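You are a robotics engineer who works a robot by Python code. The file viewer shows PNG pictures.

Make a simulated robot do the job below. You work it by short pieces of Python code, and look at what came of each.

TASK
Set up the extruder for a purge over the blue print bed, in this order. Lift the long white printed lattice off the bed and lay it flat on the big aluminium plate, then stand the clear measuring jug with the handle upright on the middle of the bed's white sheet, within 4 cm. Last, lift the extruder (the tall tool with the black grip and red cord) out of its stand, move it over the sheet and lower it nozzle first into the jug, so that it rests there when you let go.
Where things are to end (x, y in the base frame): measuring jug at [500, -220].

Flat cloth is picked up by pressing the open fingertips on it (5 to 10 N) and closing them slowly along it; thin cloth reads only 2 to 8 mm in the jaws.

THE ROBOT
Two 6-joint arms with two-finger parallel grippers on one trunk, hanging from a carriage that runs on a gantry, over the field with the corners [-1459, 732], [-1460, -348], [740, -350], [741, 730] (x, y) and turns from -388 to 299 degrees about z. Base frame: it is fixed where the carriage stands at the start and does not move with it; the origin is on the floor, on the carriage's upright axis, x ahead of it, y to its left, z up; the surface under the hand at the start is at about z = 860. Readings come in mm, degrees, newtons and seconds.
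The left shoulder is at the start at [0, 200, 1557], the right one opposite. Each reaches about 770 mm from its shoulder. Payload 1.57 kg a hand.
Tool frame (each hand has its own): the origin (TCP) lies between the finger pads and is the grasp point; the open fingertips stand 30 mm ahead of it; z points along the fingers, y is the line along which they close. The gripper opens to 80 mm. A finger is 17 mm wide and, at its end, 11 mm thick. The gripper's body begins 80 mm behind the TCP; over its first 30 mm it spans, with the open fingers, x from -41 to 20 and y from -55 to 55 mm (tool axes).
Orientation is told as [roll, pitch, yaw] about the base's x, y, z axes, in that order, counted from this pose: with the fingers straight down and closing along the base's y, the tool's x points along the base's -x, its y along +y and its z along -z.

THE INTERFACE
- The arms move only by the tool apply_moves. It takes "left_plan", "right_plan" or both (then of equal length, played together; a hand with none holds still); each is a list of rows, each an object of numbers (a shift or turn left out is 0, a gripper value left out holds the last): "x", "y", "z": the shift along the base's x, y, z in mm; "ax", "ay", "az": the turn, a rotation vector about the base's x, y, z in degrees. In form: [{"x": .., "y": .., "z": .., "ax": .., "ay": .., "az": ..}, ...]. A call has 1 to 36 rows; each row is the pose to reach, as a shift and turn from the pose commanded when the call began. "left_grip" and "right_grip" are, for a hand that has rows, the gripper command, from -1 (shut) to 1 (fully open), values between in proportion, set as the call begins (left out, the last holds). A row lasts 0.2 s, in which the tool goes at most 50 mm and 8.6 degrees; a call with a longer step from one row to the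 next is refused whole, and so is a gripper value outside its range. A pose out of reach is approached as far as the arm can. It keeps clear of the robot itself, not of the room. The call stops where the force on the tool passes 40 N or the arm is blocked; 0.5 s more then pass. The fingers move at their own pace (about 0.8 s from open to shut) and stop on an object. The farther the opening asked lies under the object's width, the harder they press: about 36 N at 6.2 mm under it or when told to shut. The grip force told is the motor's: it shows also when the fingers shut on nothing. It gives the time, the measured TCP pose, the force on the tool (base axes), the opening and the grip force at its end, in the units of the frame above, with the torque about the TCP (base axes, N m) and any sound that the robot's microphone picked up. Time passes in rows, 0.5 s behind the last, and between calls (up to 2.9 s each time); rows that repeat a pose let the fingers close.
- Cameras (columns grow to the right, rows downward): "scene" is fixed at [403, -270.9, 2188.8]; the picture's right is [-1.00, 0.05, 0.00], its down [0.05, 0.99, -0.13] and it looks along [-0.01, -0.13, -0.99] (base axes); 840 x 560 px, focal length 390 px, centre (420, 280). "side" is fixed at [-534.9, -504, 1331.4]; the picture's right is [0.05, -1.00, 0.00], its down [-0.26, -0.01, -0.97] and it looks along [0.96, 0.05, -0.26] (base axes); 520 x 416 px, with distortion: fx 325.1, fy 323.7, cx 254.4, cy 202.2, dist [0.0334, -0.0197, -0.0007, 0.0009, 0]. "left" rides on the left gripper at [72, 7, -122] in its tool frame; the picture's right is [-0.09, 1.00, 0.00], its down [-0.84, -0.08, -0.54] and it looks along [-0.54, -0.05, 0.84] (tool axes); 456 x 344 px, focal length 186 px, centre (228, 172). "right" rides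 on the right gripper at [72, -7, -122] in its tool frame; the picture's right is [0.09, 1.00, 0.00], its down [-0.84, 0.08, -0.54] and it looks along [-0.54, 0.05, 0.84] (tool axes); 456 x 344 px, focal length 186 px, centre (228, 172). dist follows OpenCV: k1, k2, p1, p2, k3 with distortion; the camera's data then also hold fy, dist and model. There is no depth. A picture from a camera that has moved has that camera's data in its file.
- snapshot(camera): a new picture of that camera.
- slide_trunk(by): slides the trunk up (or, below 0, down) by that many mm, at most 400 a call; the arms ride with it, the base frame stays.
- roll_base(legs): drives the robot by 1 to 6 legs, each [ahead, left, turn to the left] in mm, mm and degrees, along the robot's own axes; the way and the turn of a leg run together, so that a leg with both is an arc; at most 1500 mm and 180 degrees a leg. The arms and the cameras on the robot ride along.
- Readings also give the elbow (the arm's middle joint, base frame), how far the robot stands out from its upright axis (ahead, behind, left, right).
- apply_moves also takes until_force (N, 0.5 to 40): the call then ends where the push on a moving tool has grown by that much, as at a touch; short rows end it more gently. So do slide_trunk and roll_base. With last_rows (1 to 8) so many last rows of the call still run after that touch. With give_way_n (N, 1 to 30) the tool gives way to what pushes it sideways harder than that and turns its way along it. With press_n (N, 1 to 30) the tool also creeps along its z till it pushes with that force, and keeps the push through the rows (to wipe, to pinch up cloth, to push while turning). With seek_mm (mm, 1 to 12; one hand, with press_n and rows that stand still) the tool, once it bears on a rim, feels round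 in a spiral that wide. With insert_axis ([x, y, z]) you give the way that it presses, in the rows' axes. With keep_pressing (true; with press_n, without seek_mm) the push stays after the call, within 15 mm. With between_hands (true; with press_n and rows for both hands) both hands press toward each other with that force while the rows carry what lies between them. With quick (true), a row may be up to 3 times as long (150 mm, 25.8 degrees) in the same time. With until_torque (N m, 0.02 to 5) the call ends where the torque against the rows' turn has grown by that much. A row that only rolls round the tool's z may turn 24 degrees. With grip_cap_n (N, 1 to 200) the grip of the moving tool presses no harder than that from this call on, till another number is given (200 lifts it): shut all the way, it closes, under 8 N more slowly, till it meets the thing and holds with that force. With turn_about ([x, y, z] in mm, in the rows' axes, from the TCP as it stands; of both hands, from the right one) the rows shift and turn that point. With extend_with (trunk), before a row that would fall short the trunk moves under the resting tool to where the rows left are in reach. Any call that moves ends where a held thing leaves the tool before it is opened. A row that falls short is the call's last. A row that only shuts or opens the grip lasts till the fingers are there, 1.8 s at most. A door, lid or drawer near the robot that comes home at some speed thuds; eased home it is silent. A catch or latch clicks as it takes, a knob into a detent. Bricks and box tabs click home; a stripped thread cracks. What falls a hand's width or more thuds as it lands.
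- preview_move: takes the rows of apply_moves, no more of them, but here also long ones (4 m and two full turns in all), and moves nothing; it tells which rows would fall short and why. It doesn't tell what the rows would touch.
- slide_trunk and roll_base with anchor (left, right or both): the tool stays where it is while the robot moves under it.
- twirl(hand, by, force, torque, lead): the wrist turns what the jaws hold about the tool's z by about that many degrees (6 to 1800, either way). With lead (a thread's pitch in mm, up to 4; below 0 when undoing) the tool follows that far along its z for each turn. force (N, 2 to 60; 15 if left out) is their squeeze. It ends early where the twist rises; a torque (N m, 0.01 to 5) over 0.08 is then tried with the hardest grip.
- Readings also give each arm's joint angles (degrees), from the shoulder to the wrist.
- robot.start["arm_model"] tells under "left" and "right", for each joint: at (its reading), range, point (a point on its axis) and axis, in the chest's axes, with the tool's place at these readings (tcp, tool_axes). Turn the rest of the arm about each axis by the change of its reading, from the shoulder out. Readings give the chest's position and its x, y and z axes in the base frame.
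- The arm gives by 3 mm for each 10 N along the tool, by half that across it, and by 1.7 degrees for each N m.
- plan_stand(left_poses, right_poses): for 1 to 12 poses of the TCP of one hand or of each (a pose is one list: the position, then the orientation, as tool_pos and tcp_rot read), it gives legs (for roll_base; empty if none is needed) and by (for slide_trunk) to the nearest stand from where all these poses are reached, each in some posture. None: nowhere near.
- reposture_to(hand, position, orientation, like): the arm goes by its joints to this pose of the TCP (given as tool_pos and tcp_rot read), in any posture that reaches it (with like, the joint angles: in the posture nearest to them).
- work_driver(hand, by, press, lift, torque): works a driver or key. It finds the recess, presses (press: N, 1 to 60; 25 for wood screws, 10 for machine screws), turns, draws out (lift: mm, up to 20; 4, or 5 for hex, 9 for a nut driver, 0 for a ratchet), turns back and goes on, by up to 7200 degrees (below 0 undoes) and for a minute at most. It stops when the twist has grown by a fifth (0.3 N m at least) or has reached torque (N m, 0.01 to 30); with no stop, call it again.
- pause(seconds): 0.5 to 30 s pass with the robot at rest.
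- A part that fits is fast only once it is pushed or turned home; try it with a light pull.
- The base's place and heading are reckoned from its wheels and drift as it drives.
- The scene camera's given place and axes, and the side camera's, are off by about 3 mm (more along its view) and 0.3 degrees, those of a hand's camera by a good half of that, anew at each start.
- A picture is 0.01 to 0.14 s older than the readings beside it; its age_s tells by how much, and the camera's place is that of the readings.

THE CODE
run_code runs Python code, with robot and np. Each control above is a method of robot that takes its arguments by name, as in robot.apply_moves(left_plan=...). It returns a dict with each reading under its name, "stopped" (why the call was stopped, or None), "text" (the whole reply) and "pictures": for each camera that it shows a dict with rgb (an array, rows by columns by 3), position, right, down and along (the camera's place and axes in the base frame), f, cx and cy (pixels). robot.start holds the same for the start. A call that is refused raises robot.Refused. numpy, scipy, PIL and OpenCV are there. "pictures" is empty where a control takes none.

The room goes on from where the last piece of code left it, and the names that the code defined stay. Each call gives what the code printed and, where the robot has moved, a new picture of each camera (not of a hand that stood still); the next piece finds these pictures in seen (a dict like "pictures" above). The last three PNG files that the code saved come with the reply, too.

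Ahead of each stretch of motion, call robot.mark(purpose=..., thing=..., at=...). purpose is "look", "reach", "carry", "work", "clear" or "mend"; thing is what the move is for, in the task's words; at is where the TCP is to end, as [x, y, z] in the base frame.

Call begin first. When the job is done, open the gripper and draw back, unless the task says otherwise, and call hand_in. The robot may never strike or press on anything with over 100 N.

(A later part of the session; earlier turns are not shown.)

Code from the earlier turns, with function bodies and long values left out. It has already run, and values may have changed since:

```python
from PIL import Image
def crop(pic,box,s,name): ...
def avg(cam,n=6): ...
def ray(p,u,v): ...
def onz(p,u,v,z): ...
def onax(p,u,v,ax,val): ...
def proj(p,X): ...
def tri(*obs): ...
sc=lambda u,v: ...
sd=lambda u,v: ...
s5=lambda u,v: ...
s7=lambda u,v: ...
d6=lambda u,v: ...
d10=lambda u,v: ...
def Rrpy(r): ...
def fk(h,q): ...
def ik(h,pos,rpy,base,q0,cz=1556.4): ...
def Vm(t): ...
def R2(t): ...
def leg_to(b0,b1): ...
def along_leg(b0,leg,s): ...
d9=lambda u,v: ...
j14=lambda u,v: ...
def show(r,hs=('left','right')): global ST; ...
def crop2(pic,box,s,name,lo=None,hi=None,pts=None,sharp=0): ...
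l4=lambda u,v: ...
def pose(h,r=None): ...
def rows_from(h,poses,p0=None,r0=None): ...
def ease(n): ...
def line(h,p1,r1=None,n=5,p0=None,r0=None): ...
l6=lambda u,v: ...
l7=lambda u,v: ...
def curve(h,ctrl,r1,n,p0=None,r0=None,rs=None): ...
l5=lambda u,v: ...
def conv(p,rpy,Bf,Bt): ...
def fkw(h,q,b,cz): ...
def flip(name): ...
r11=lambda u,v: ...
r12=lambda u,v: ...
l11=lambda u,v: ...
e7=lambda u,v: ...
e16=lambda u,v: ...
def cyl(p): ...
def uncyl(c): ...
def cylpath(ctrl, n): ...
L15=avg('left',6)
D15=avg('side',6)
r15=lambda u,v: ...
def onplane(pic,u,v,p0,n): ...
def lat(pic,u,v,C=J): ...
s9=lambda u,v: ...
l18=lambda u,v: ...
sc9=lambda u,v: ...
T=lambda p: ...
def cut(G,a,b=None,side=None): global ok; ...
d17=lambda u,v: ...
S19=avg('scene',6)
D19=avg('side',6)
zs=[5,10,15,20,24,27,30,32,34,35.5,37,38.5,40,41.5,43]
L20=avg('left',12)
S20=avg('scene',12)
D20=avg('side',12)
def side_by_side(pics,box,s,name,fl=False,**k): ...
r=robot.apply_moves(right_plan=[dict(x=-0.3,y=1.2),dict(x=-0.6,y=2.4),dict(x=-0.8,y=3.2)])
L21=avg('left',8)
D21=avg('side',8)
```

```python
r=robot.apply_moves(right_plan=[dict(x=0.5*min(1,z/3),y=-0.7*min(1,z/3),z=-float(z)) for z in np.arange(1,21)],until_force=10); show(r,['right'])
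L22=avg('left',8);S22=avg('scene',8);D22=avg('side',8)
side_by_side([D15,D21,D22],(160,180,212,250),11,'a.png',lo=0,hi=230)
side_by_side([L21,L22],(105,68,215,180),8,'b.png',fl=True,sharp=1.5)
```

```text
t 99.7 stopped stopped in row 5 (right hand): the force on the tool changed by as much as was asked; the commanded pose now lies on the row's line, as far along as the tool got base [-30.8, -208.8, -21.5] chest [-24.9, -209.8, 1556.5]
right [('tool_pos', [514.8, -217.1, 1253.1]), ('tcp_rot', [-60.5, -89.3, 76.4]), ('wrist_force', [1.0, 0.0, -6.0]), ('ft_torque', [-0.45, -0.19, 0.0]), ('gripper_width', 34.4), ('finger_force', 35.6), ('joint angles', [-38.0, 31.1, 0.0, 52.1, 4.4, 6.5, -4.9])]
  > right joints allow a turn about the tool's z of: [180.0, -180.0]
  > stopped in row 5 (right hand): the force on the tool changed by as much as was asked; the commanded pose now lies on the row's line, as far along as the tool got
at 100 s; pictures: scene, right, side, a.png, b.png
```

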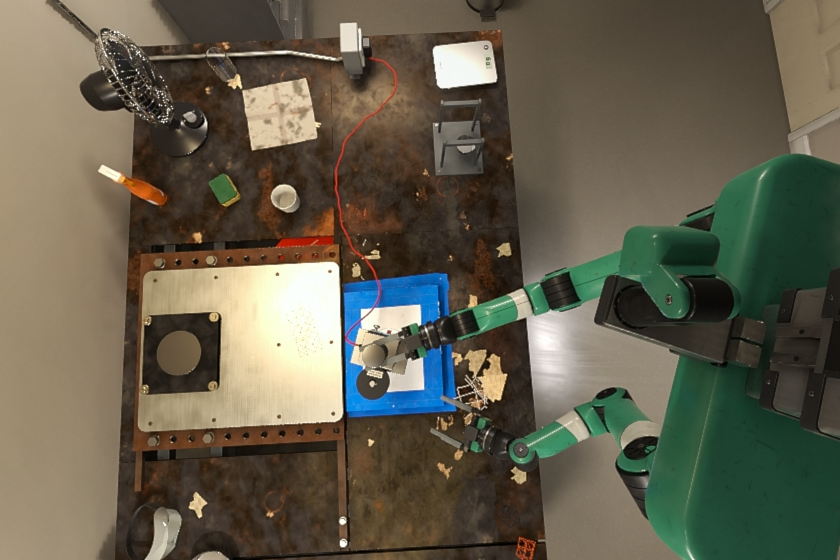

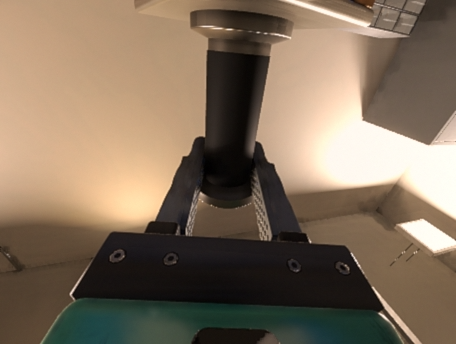

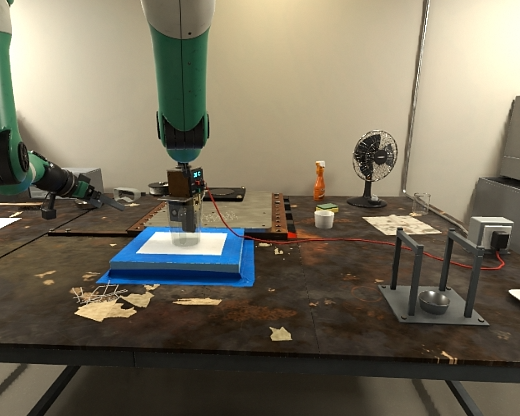

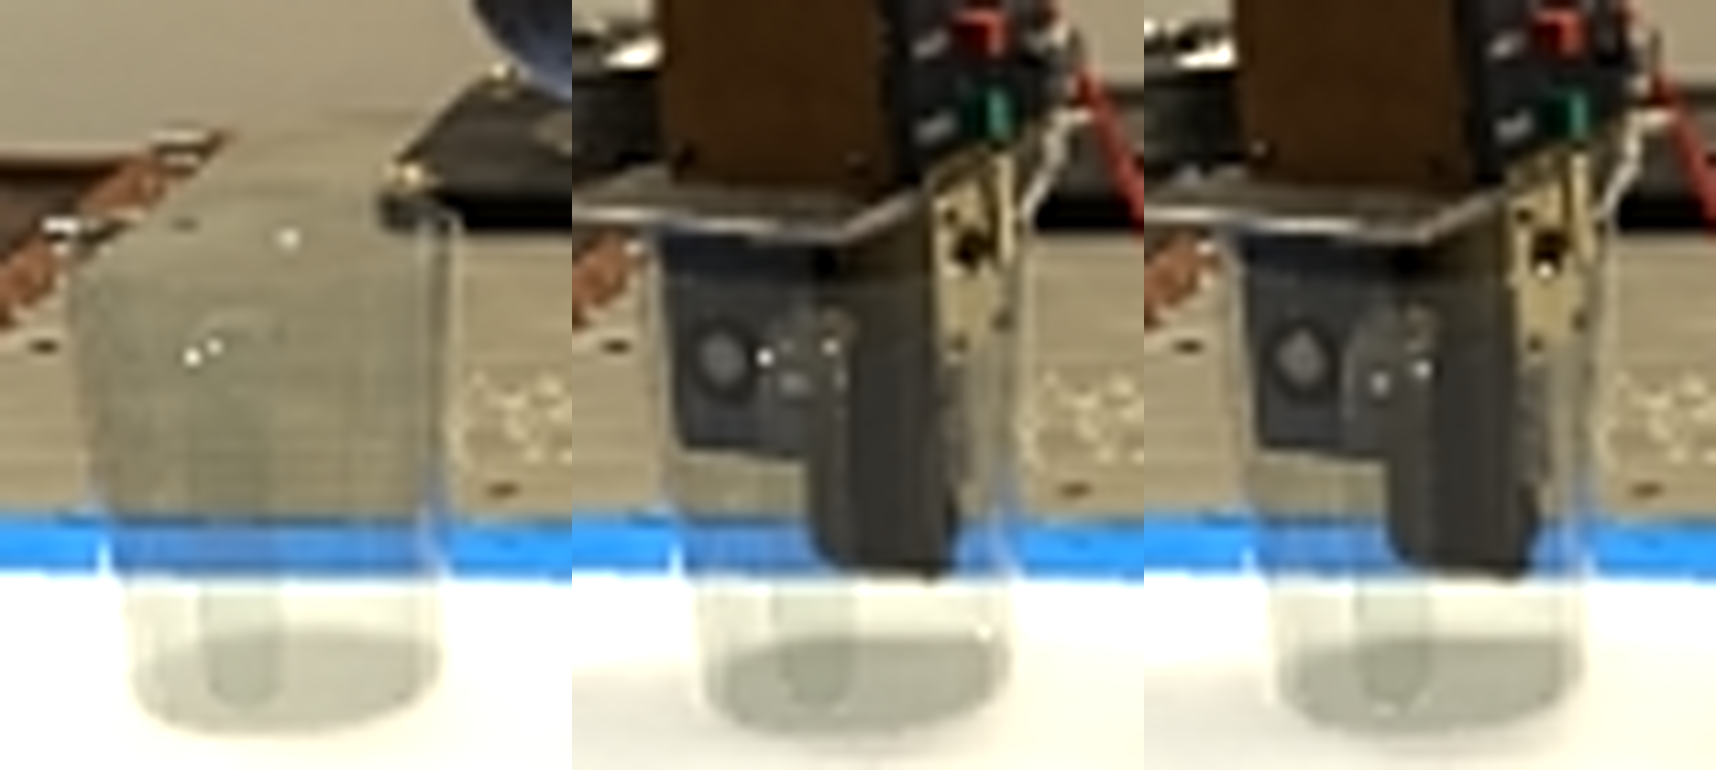

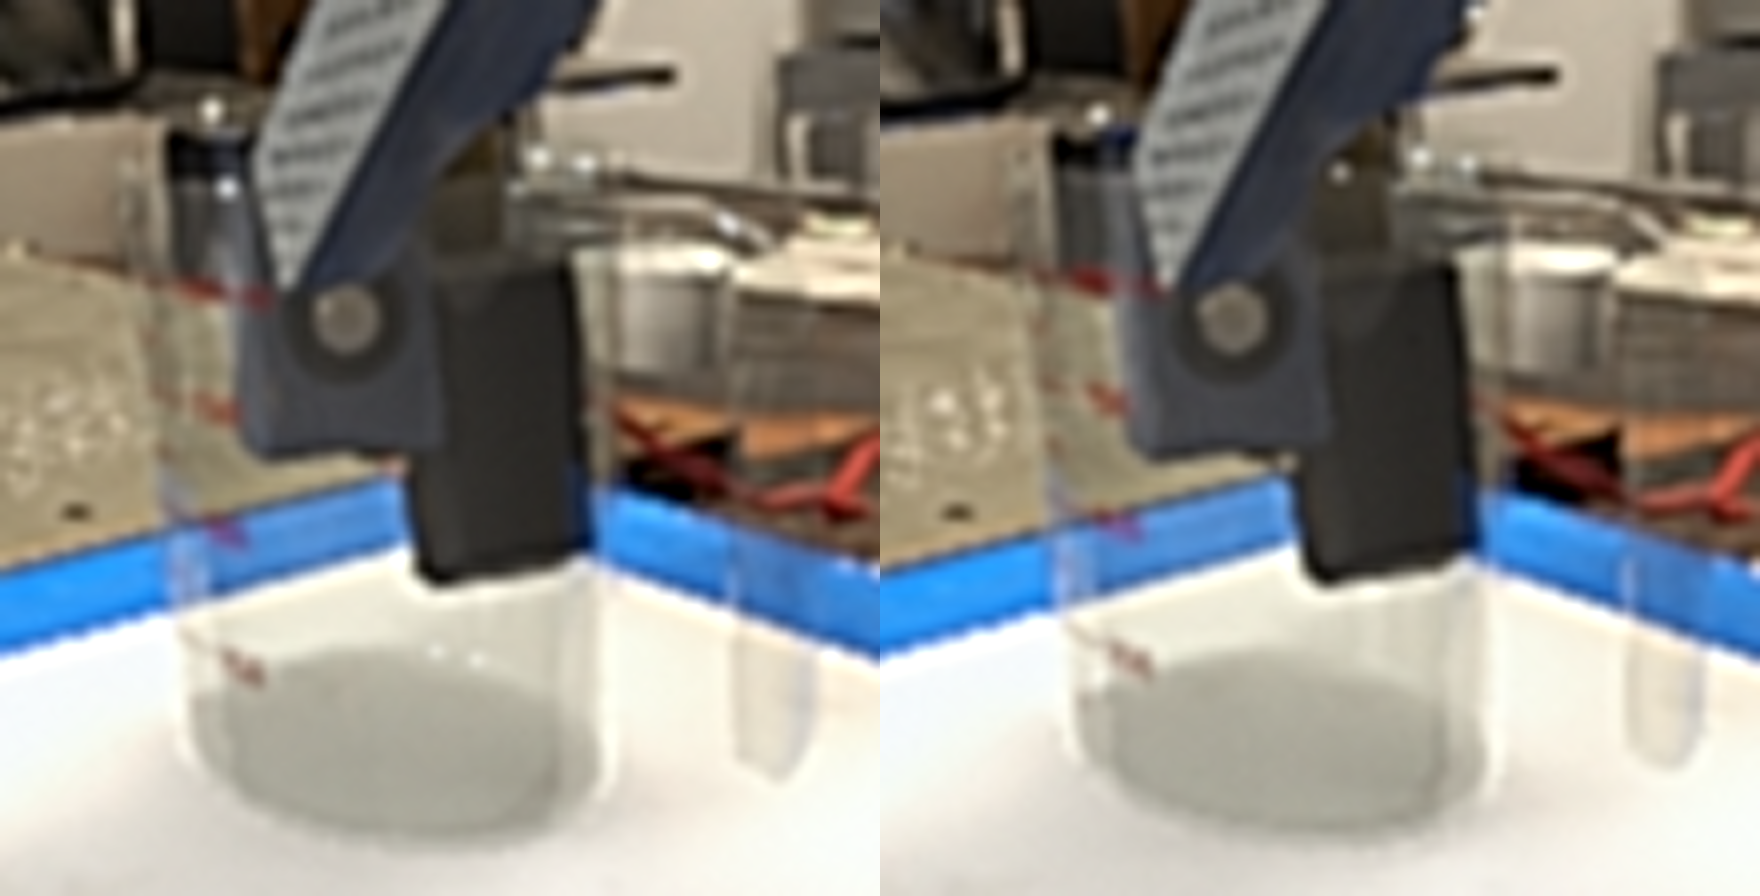

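```python
rows=[dict(ax=-0.4*i*0.98,ay=-0.4*i*0.2) for i in range(1,9)]
piv=[8.,-52.,-201.]
r=robot.apply_moves(right_plan=rows,turn_about=piv,until_torque=0.5); show(r,['right'])
L23=avg('left',8);S23=avg('scene',8);D23=avg('side',8)
side_by_side([D15,D22,D23],(160,180,212,250),11,'a.png',lo=0,hi=230)
side_by_side([L21,L23],(105,68,215,180),8,'b.png',fl=True,sharp=1.5)
```

```text
t 102.0 stopped None base [-30.8, -208.8, -21.5] chest [-25.1, -209.8, 1556.6]
right [('tool_pos', [512.7, -206.5, 1250.2]), ('tcp_rot', [-80.7, -86.8, 96.5]), ('wrist_force', [0.2, -0.5, -8.9]), ('ft_torque', [-0.16, -0.02, -0.06]), ('gripper_width', 34.4), ('finger_force', 35.6), ('joint angles', [-39.4, 31.7, 0.0, 50.6, 14.8, 7.4, -17.8])]
  > right joints allow a turn about the tool's z of: [190.0, -160.0]
at 102 s; pictures: scene, right, side, a.png, b.png
```

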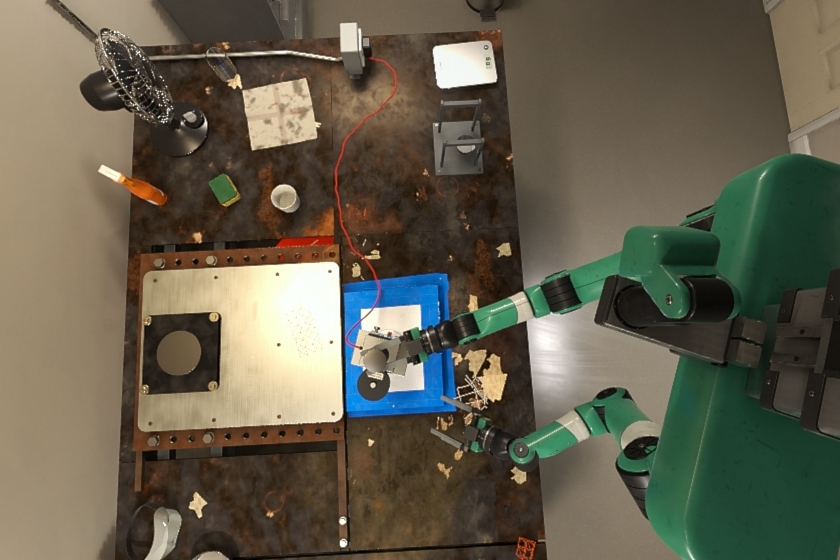

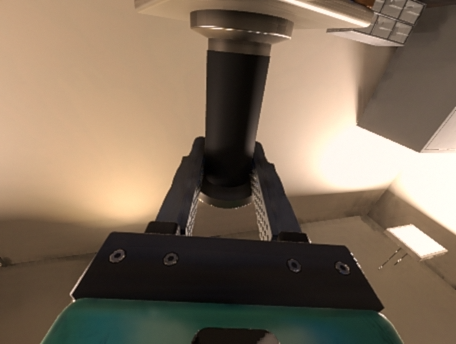

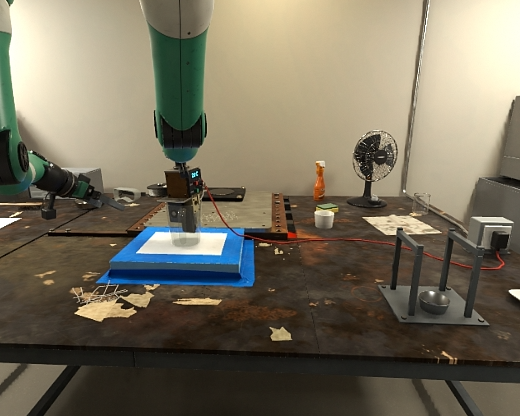

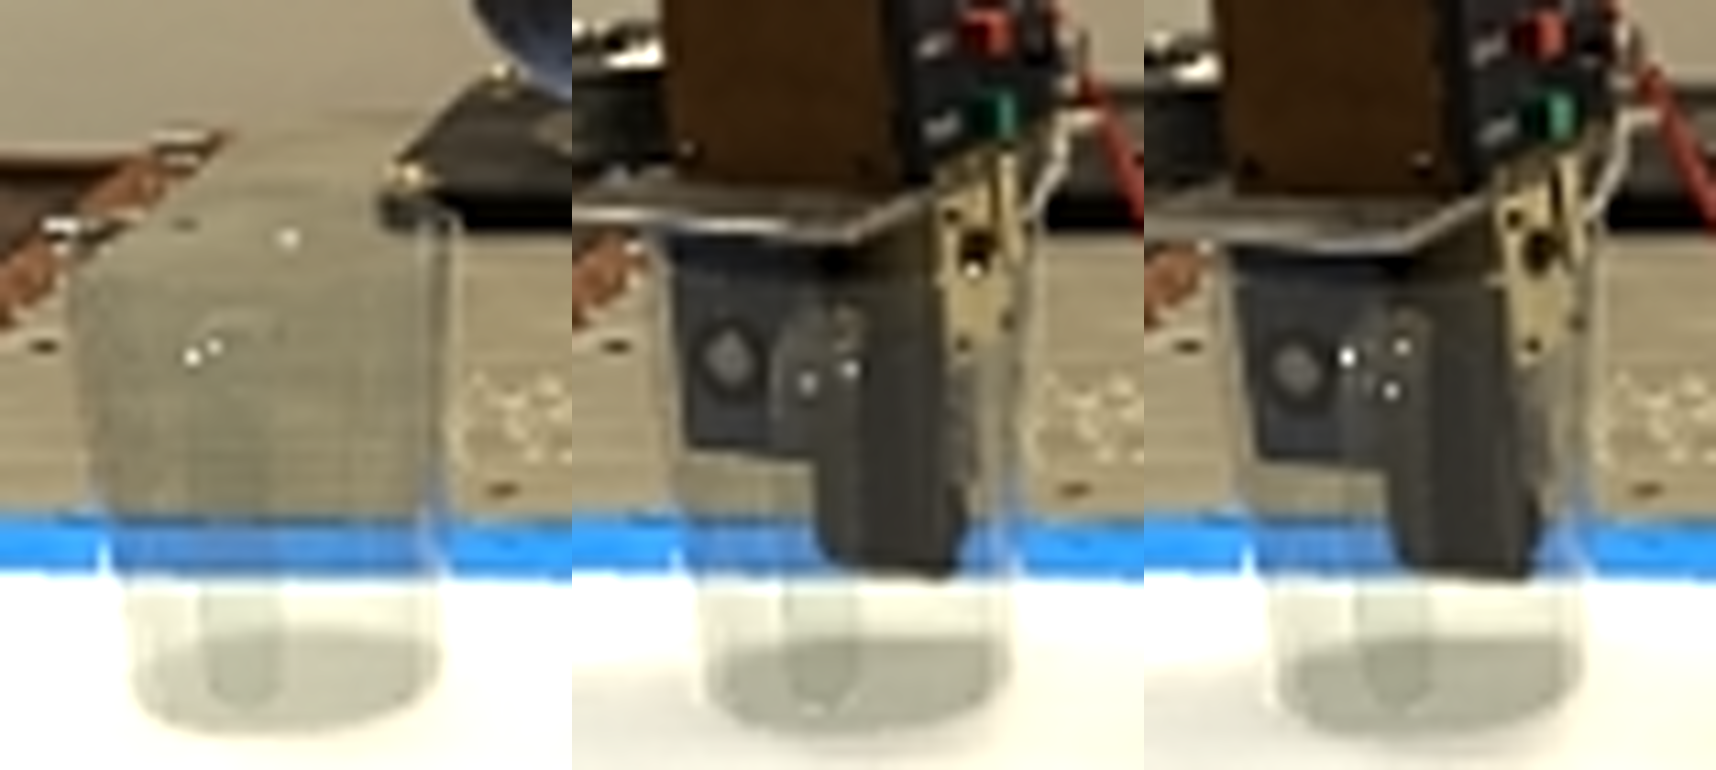

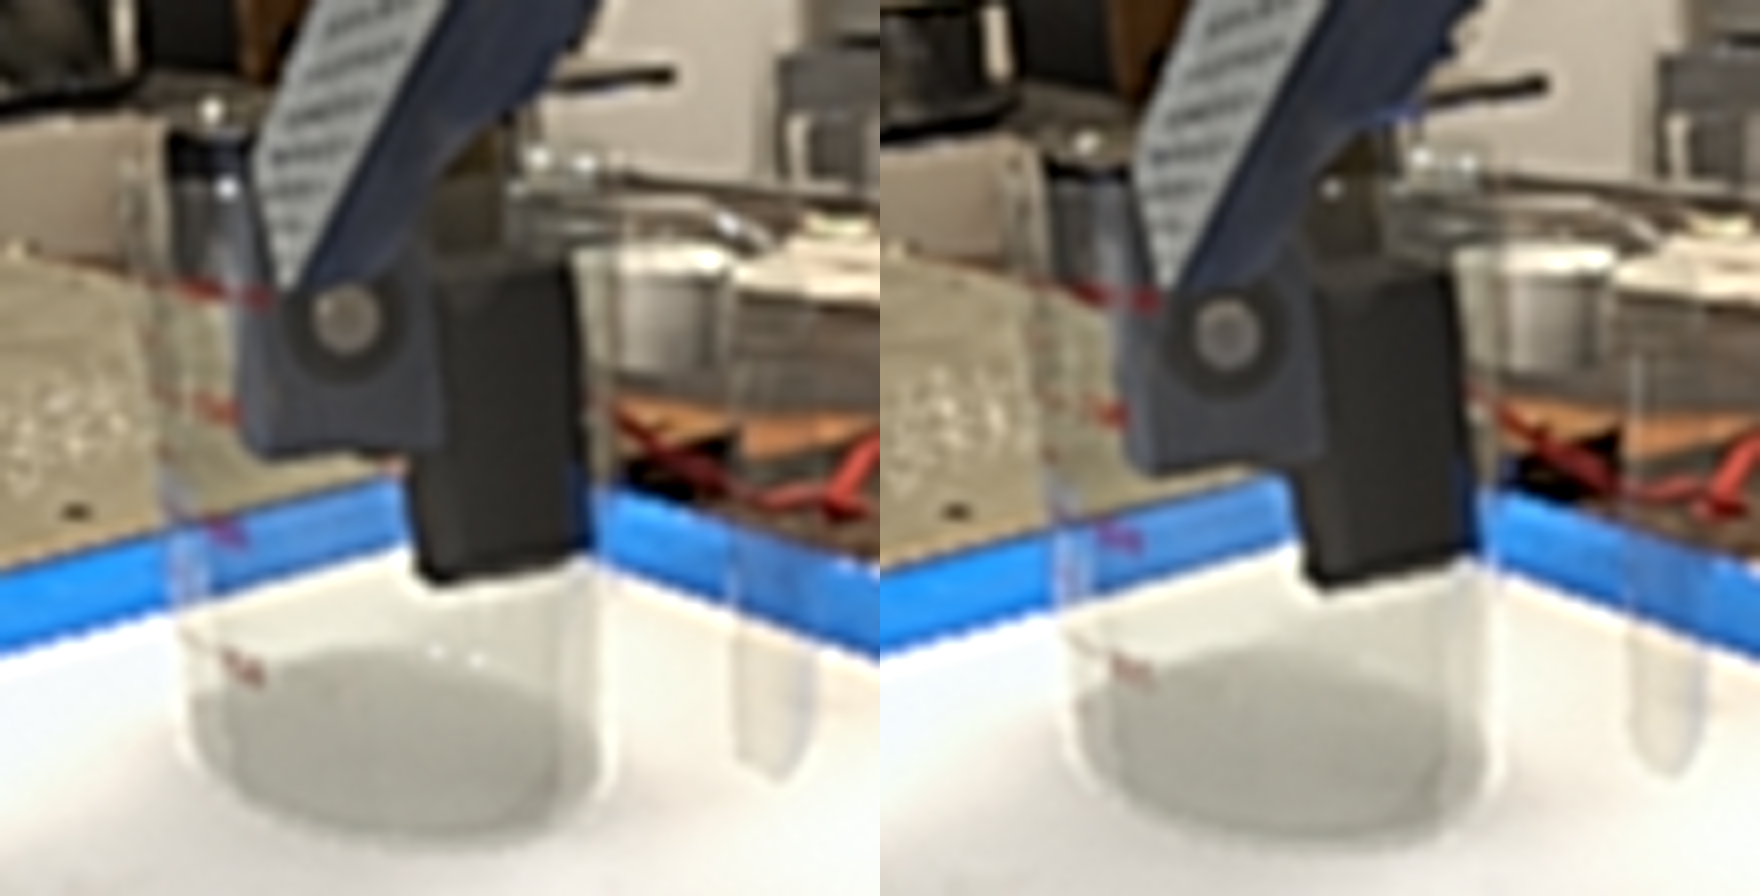

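```python
r=robot.apply_moves(right_plan=[dict(z=-z) for z in (0.8,1.6,2.4,3.0,3.0,3.0)]); show(r,['right'])
L24=avg('left',8);S24=avg('scene',8);D24=avg('side',8)
side_by_side([D15,D23,D24],(160,180,212,250),11,'a.png',lo=0,hi=230)
side_by_side([L23,L24],(105,68,215,180),8,'b.png',fl=True,sharp=1.5)
```

```text
t 103.3 stopped None base [-30.8, -208.8, -21.5] chest [-24.8, -209.9, 1556.6]
right [('tool_pos', [513.7, -206.4, 1249.4]), ('tcp_rot', [-83.6, -86.3, 99.5]), ('wrist_force', [-0.2, -0.1, -3.6]), ('ft_torque', [-0.54, 0.0, -0.06]), ('gripper_width', 34.4), ('finger_force', 36.2), ('joint angles', [-39.4, 32.0, 0.0, 49.7, 13.7, 8.2, -17.3])]
  > right joints allow a turn about the tool's z of: [190.0, -160.0]
at 103 s; pictures: scene, right, side, a.png, b.png
```

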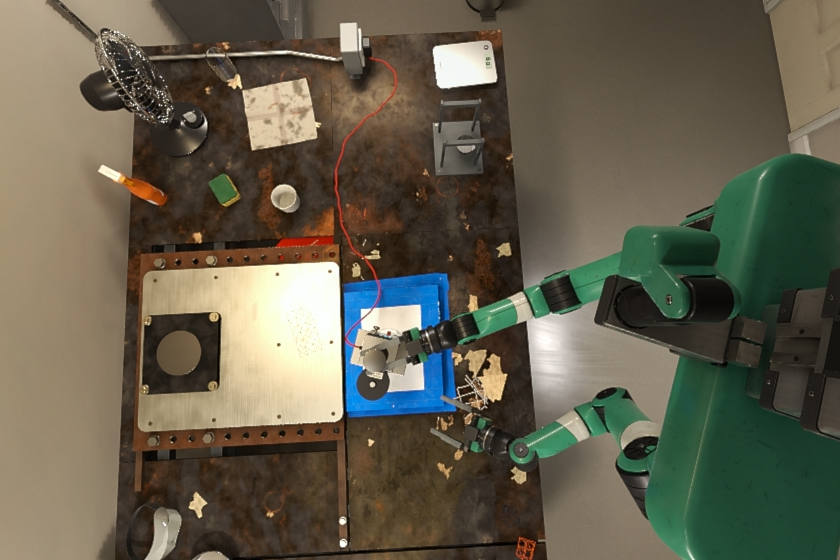

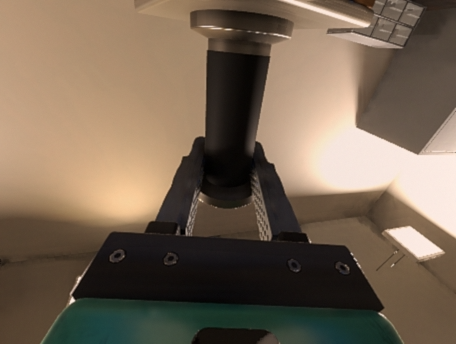

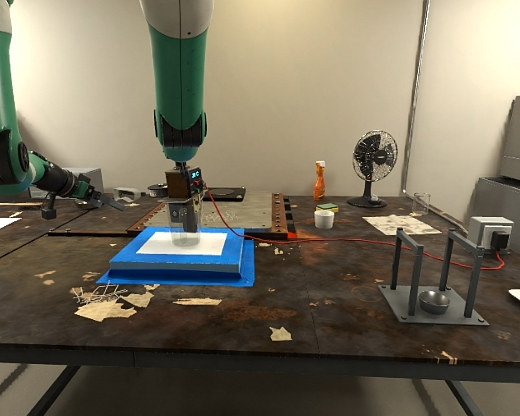

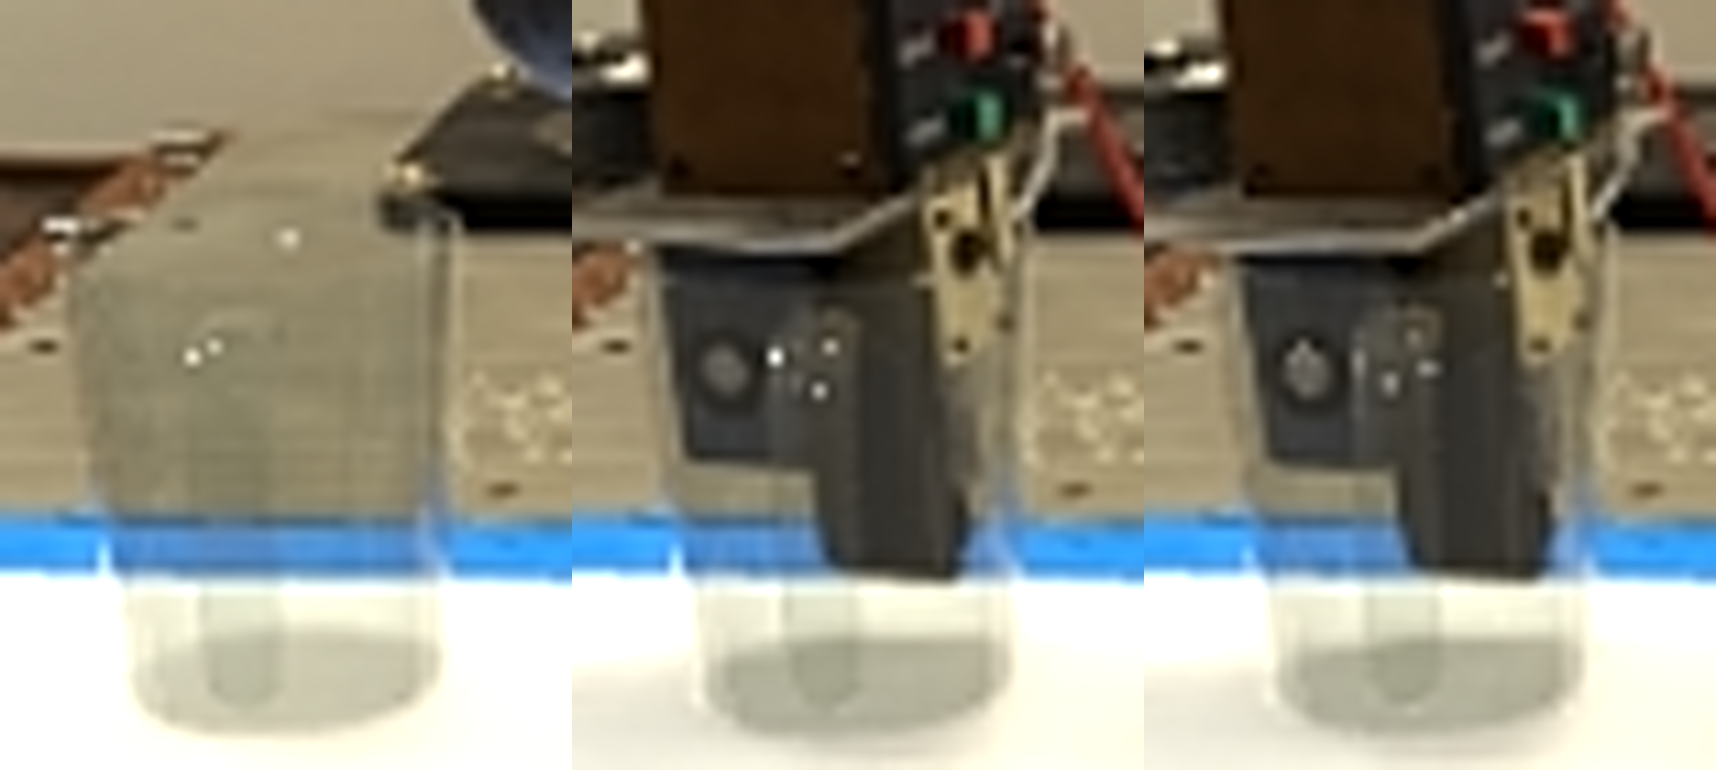

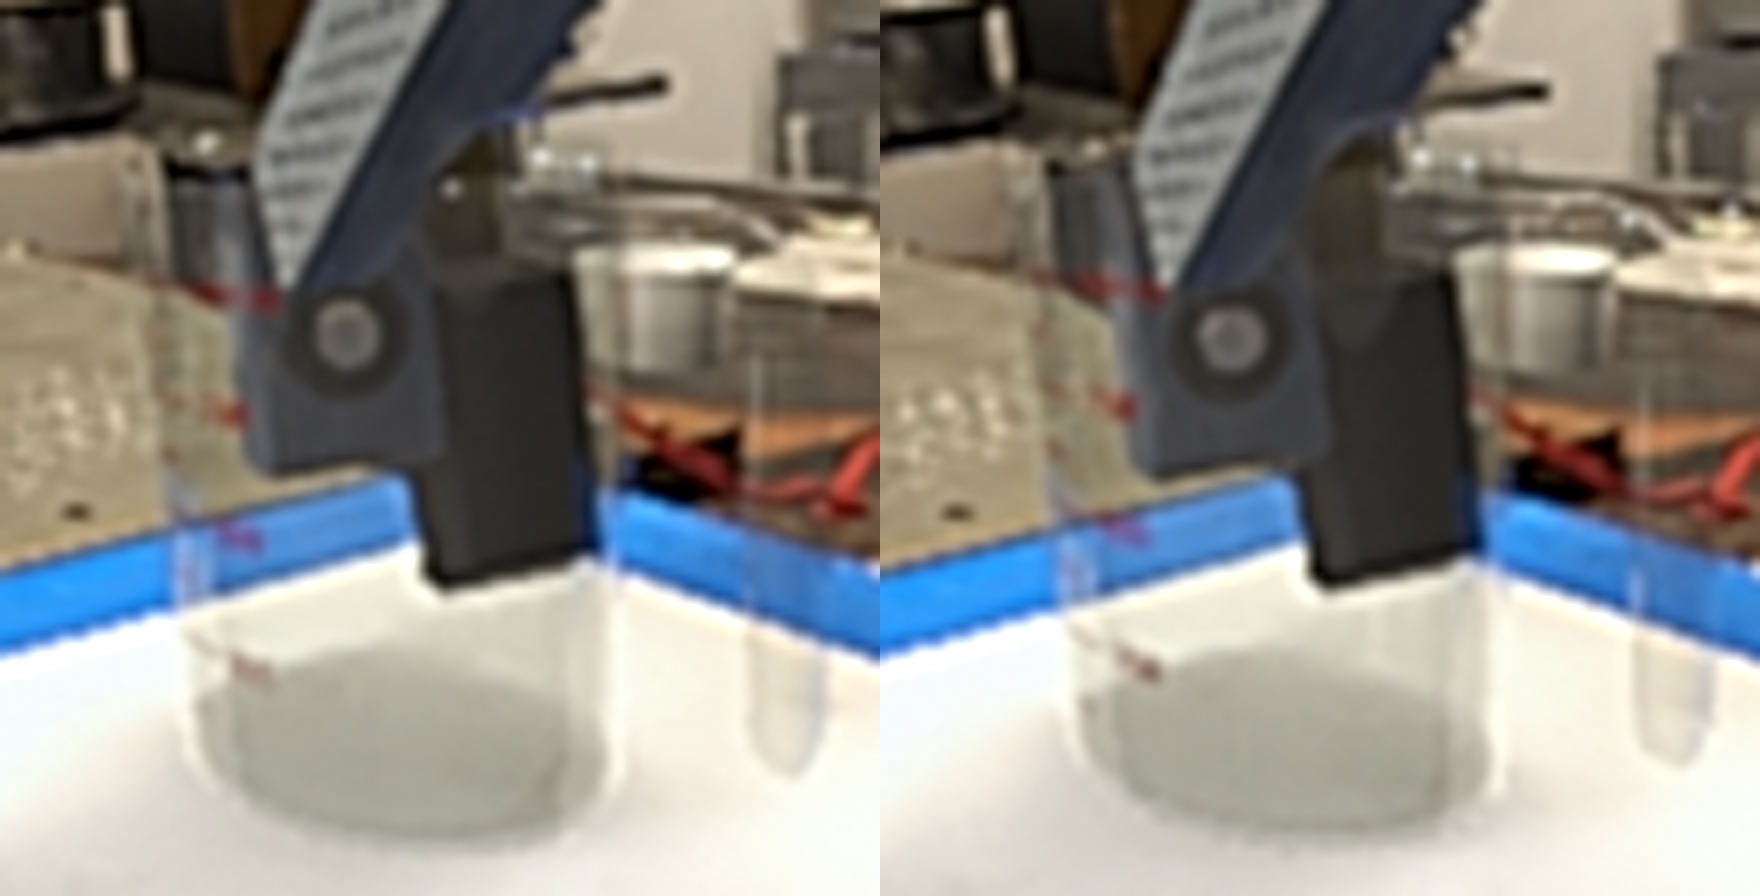

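```python
rows=[dict(ax=-0.4*i,ay=-0.02*i,y=0.2*i,z=-0.15*i) for i in range(1,8)]
r=robot.apply_moves(right_plan=rows,turn_about=[9.,-63.,-197.],until_torque=0.65); show(r,['right'])
L25=avg('left',8);S25=avg('scene',8);D25=avg('side',8)
side_by_side([D15,D24,D25],(160,180,212,250),11,'a.png',lo=0,hi=230)
side_by_side([L23,L25],(105,68,215,180),8,'b.png',fl=True,sharp=1.5)
```

```text
t 105.1 stopped None base [-30.8, -208.8, -21.5] chest [-25.3, -209.9, 1557.7]
right [('tool_pos', [514.1, -194.7, 1247.7]), ('tcp_rot', [-82.0, -83.9, 98.0]), ('wrist_force', [-1.8, 0.5, 4.7]), ('ft_torque', [-0.32, -0.06, -0.05]), ('gripper_width', 34.4), ('finger_force', 35.2), ('joint angles', [-40.8, 33.0, 0.0, 47.6, 21.1, 9.1, -26.9])]
  > right joints allow a turn about the tool's z of: [200.0, -150.0]
at 105 s; pictures: scene, right, side, a.png, b.png
```

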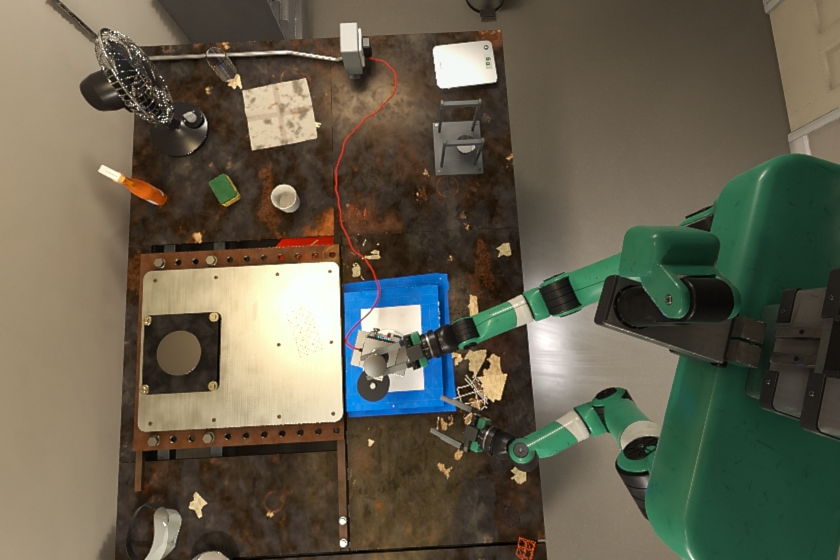

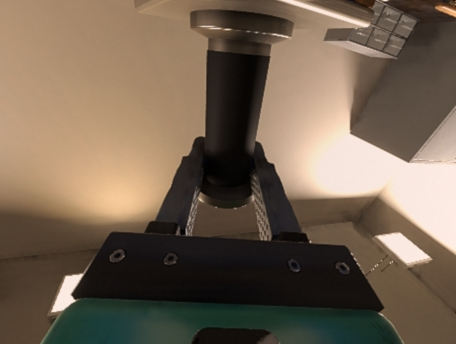

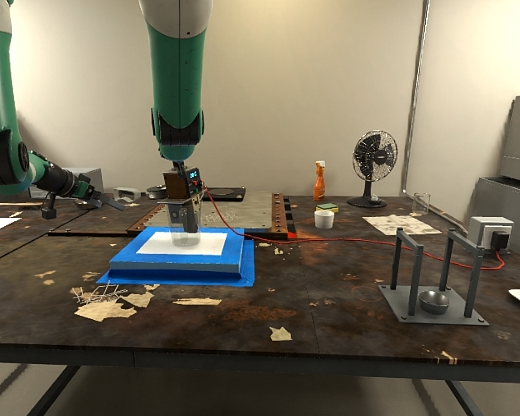

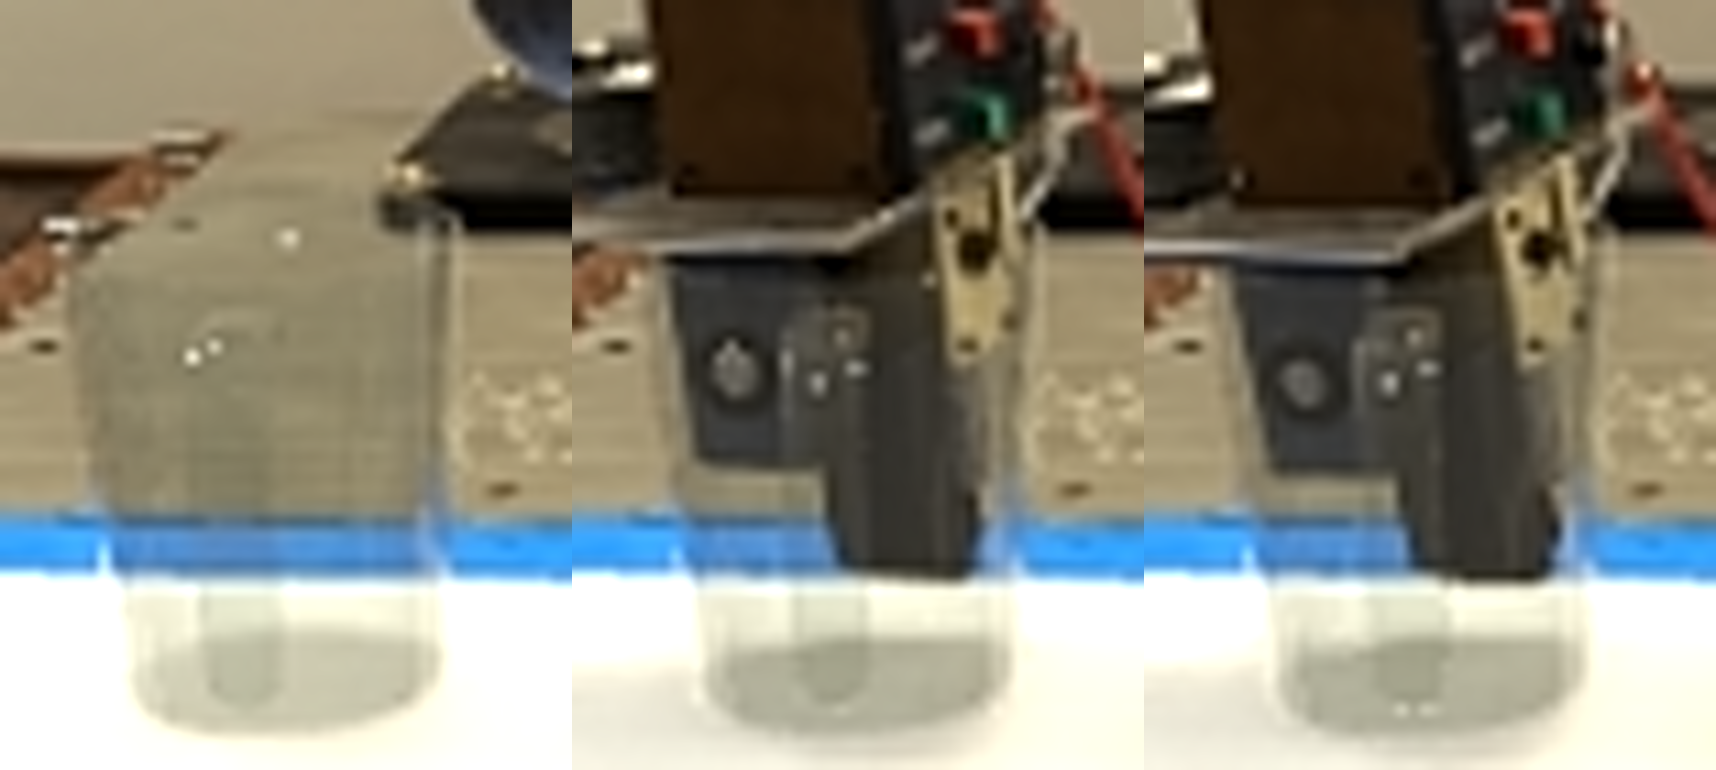

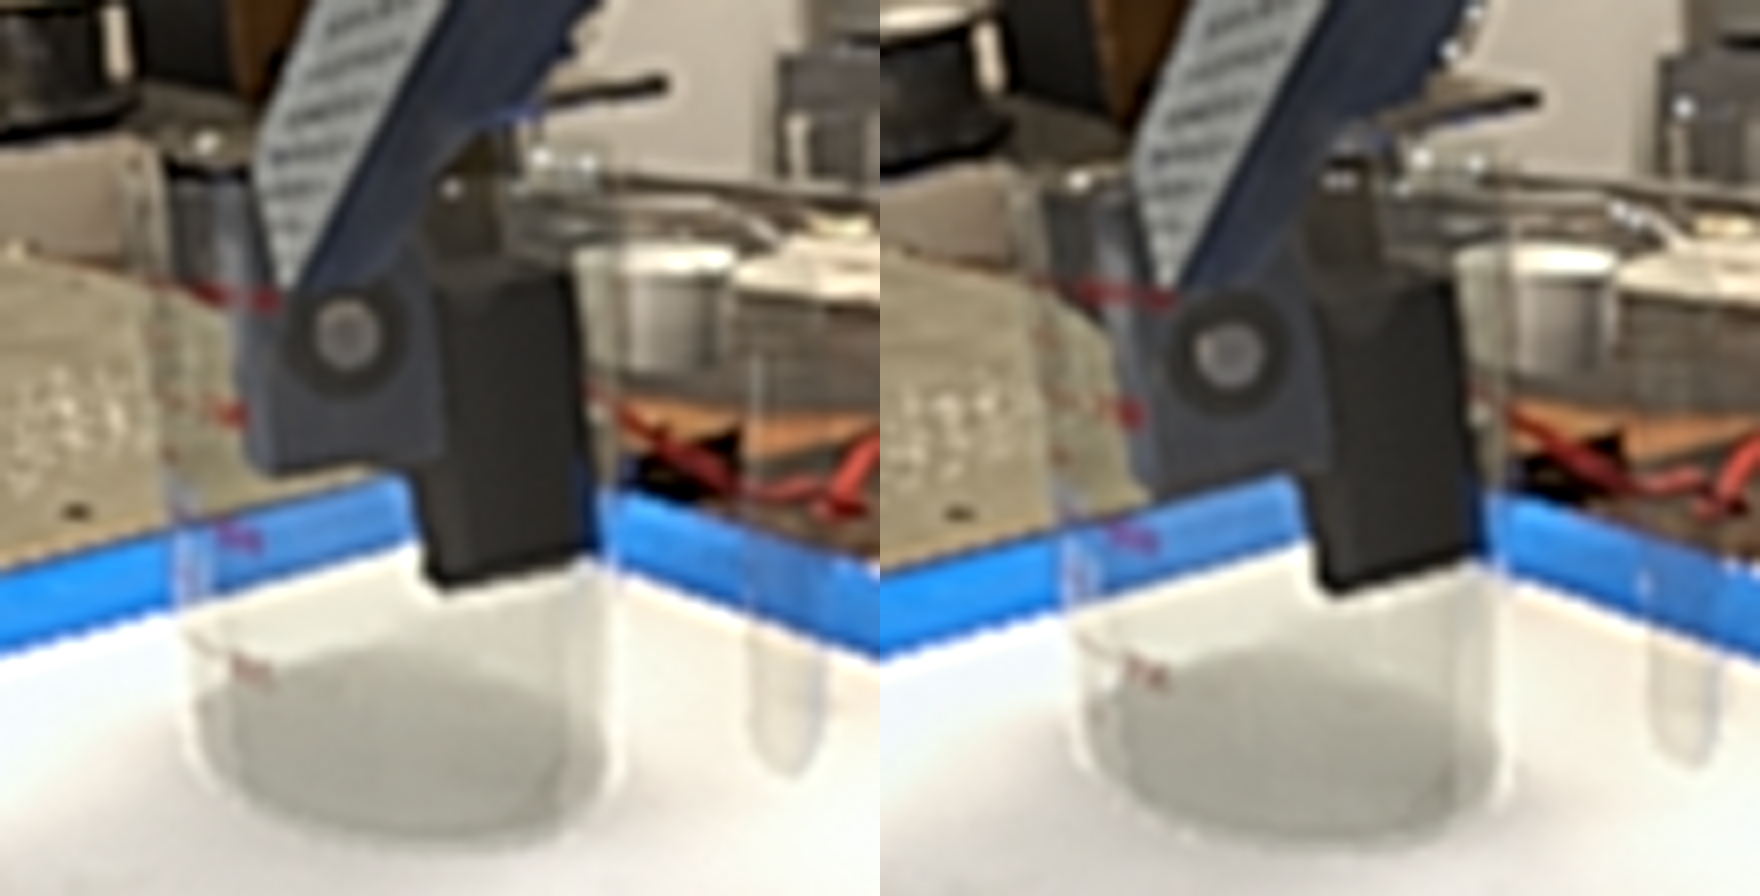

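```python
robot.mark(purpose='clear',thing='extruder',at=[385,-232,1250])
r=robot.apply_moves(right_plan=[dict(z=0.8)],right_grip=0.08); show(r,['right'])
R26=avg('right',3);L26=avg('left',6);S26=avg('scene',6);D26=avg('side',6)
side_by_side([D15,D25,D26],(160,180,212,250),11,'a.png',lo=0,hi=230)
side_by_side([L25,L26],(105,68,215,180),8,'b.png',fl=True,sharp=1.5)
crop2(R26,(130,0,330,250),4,'c.png'); flip('c.png')
```

```text
t 108.3 stopped None base [-30.8, -208.8, -21.5] chest [-25.4, -209.9, 1557.7]
right [('tool_pos', [512.5, -195.6, 1241.9]), ('tcp_rot', [-80.1, -84.1, 96.1]), ('wrist_force', [0.4, -0.1, -0.8]), ('ft_torque', [0.01, 0.03, 0.0]), ('gripper_width', 43.6), ('finger_force', 0.0), ('joint angles', [-40.8, 33.0, 0.0, 46.8, 18.9, 9.8, -24.3])]
  > right joints allow a turn about the tool's z of: [200.0, -150.0]
at 108 s; pictures: scene, right, side, a.png, b.png, c.png
```

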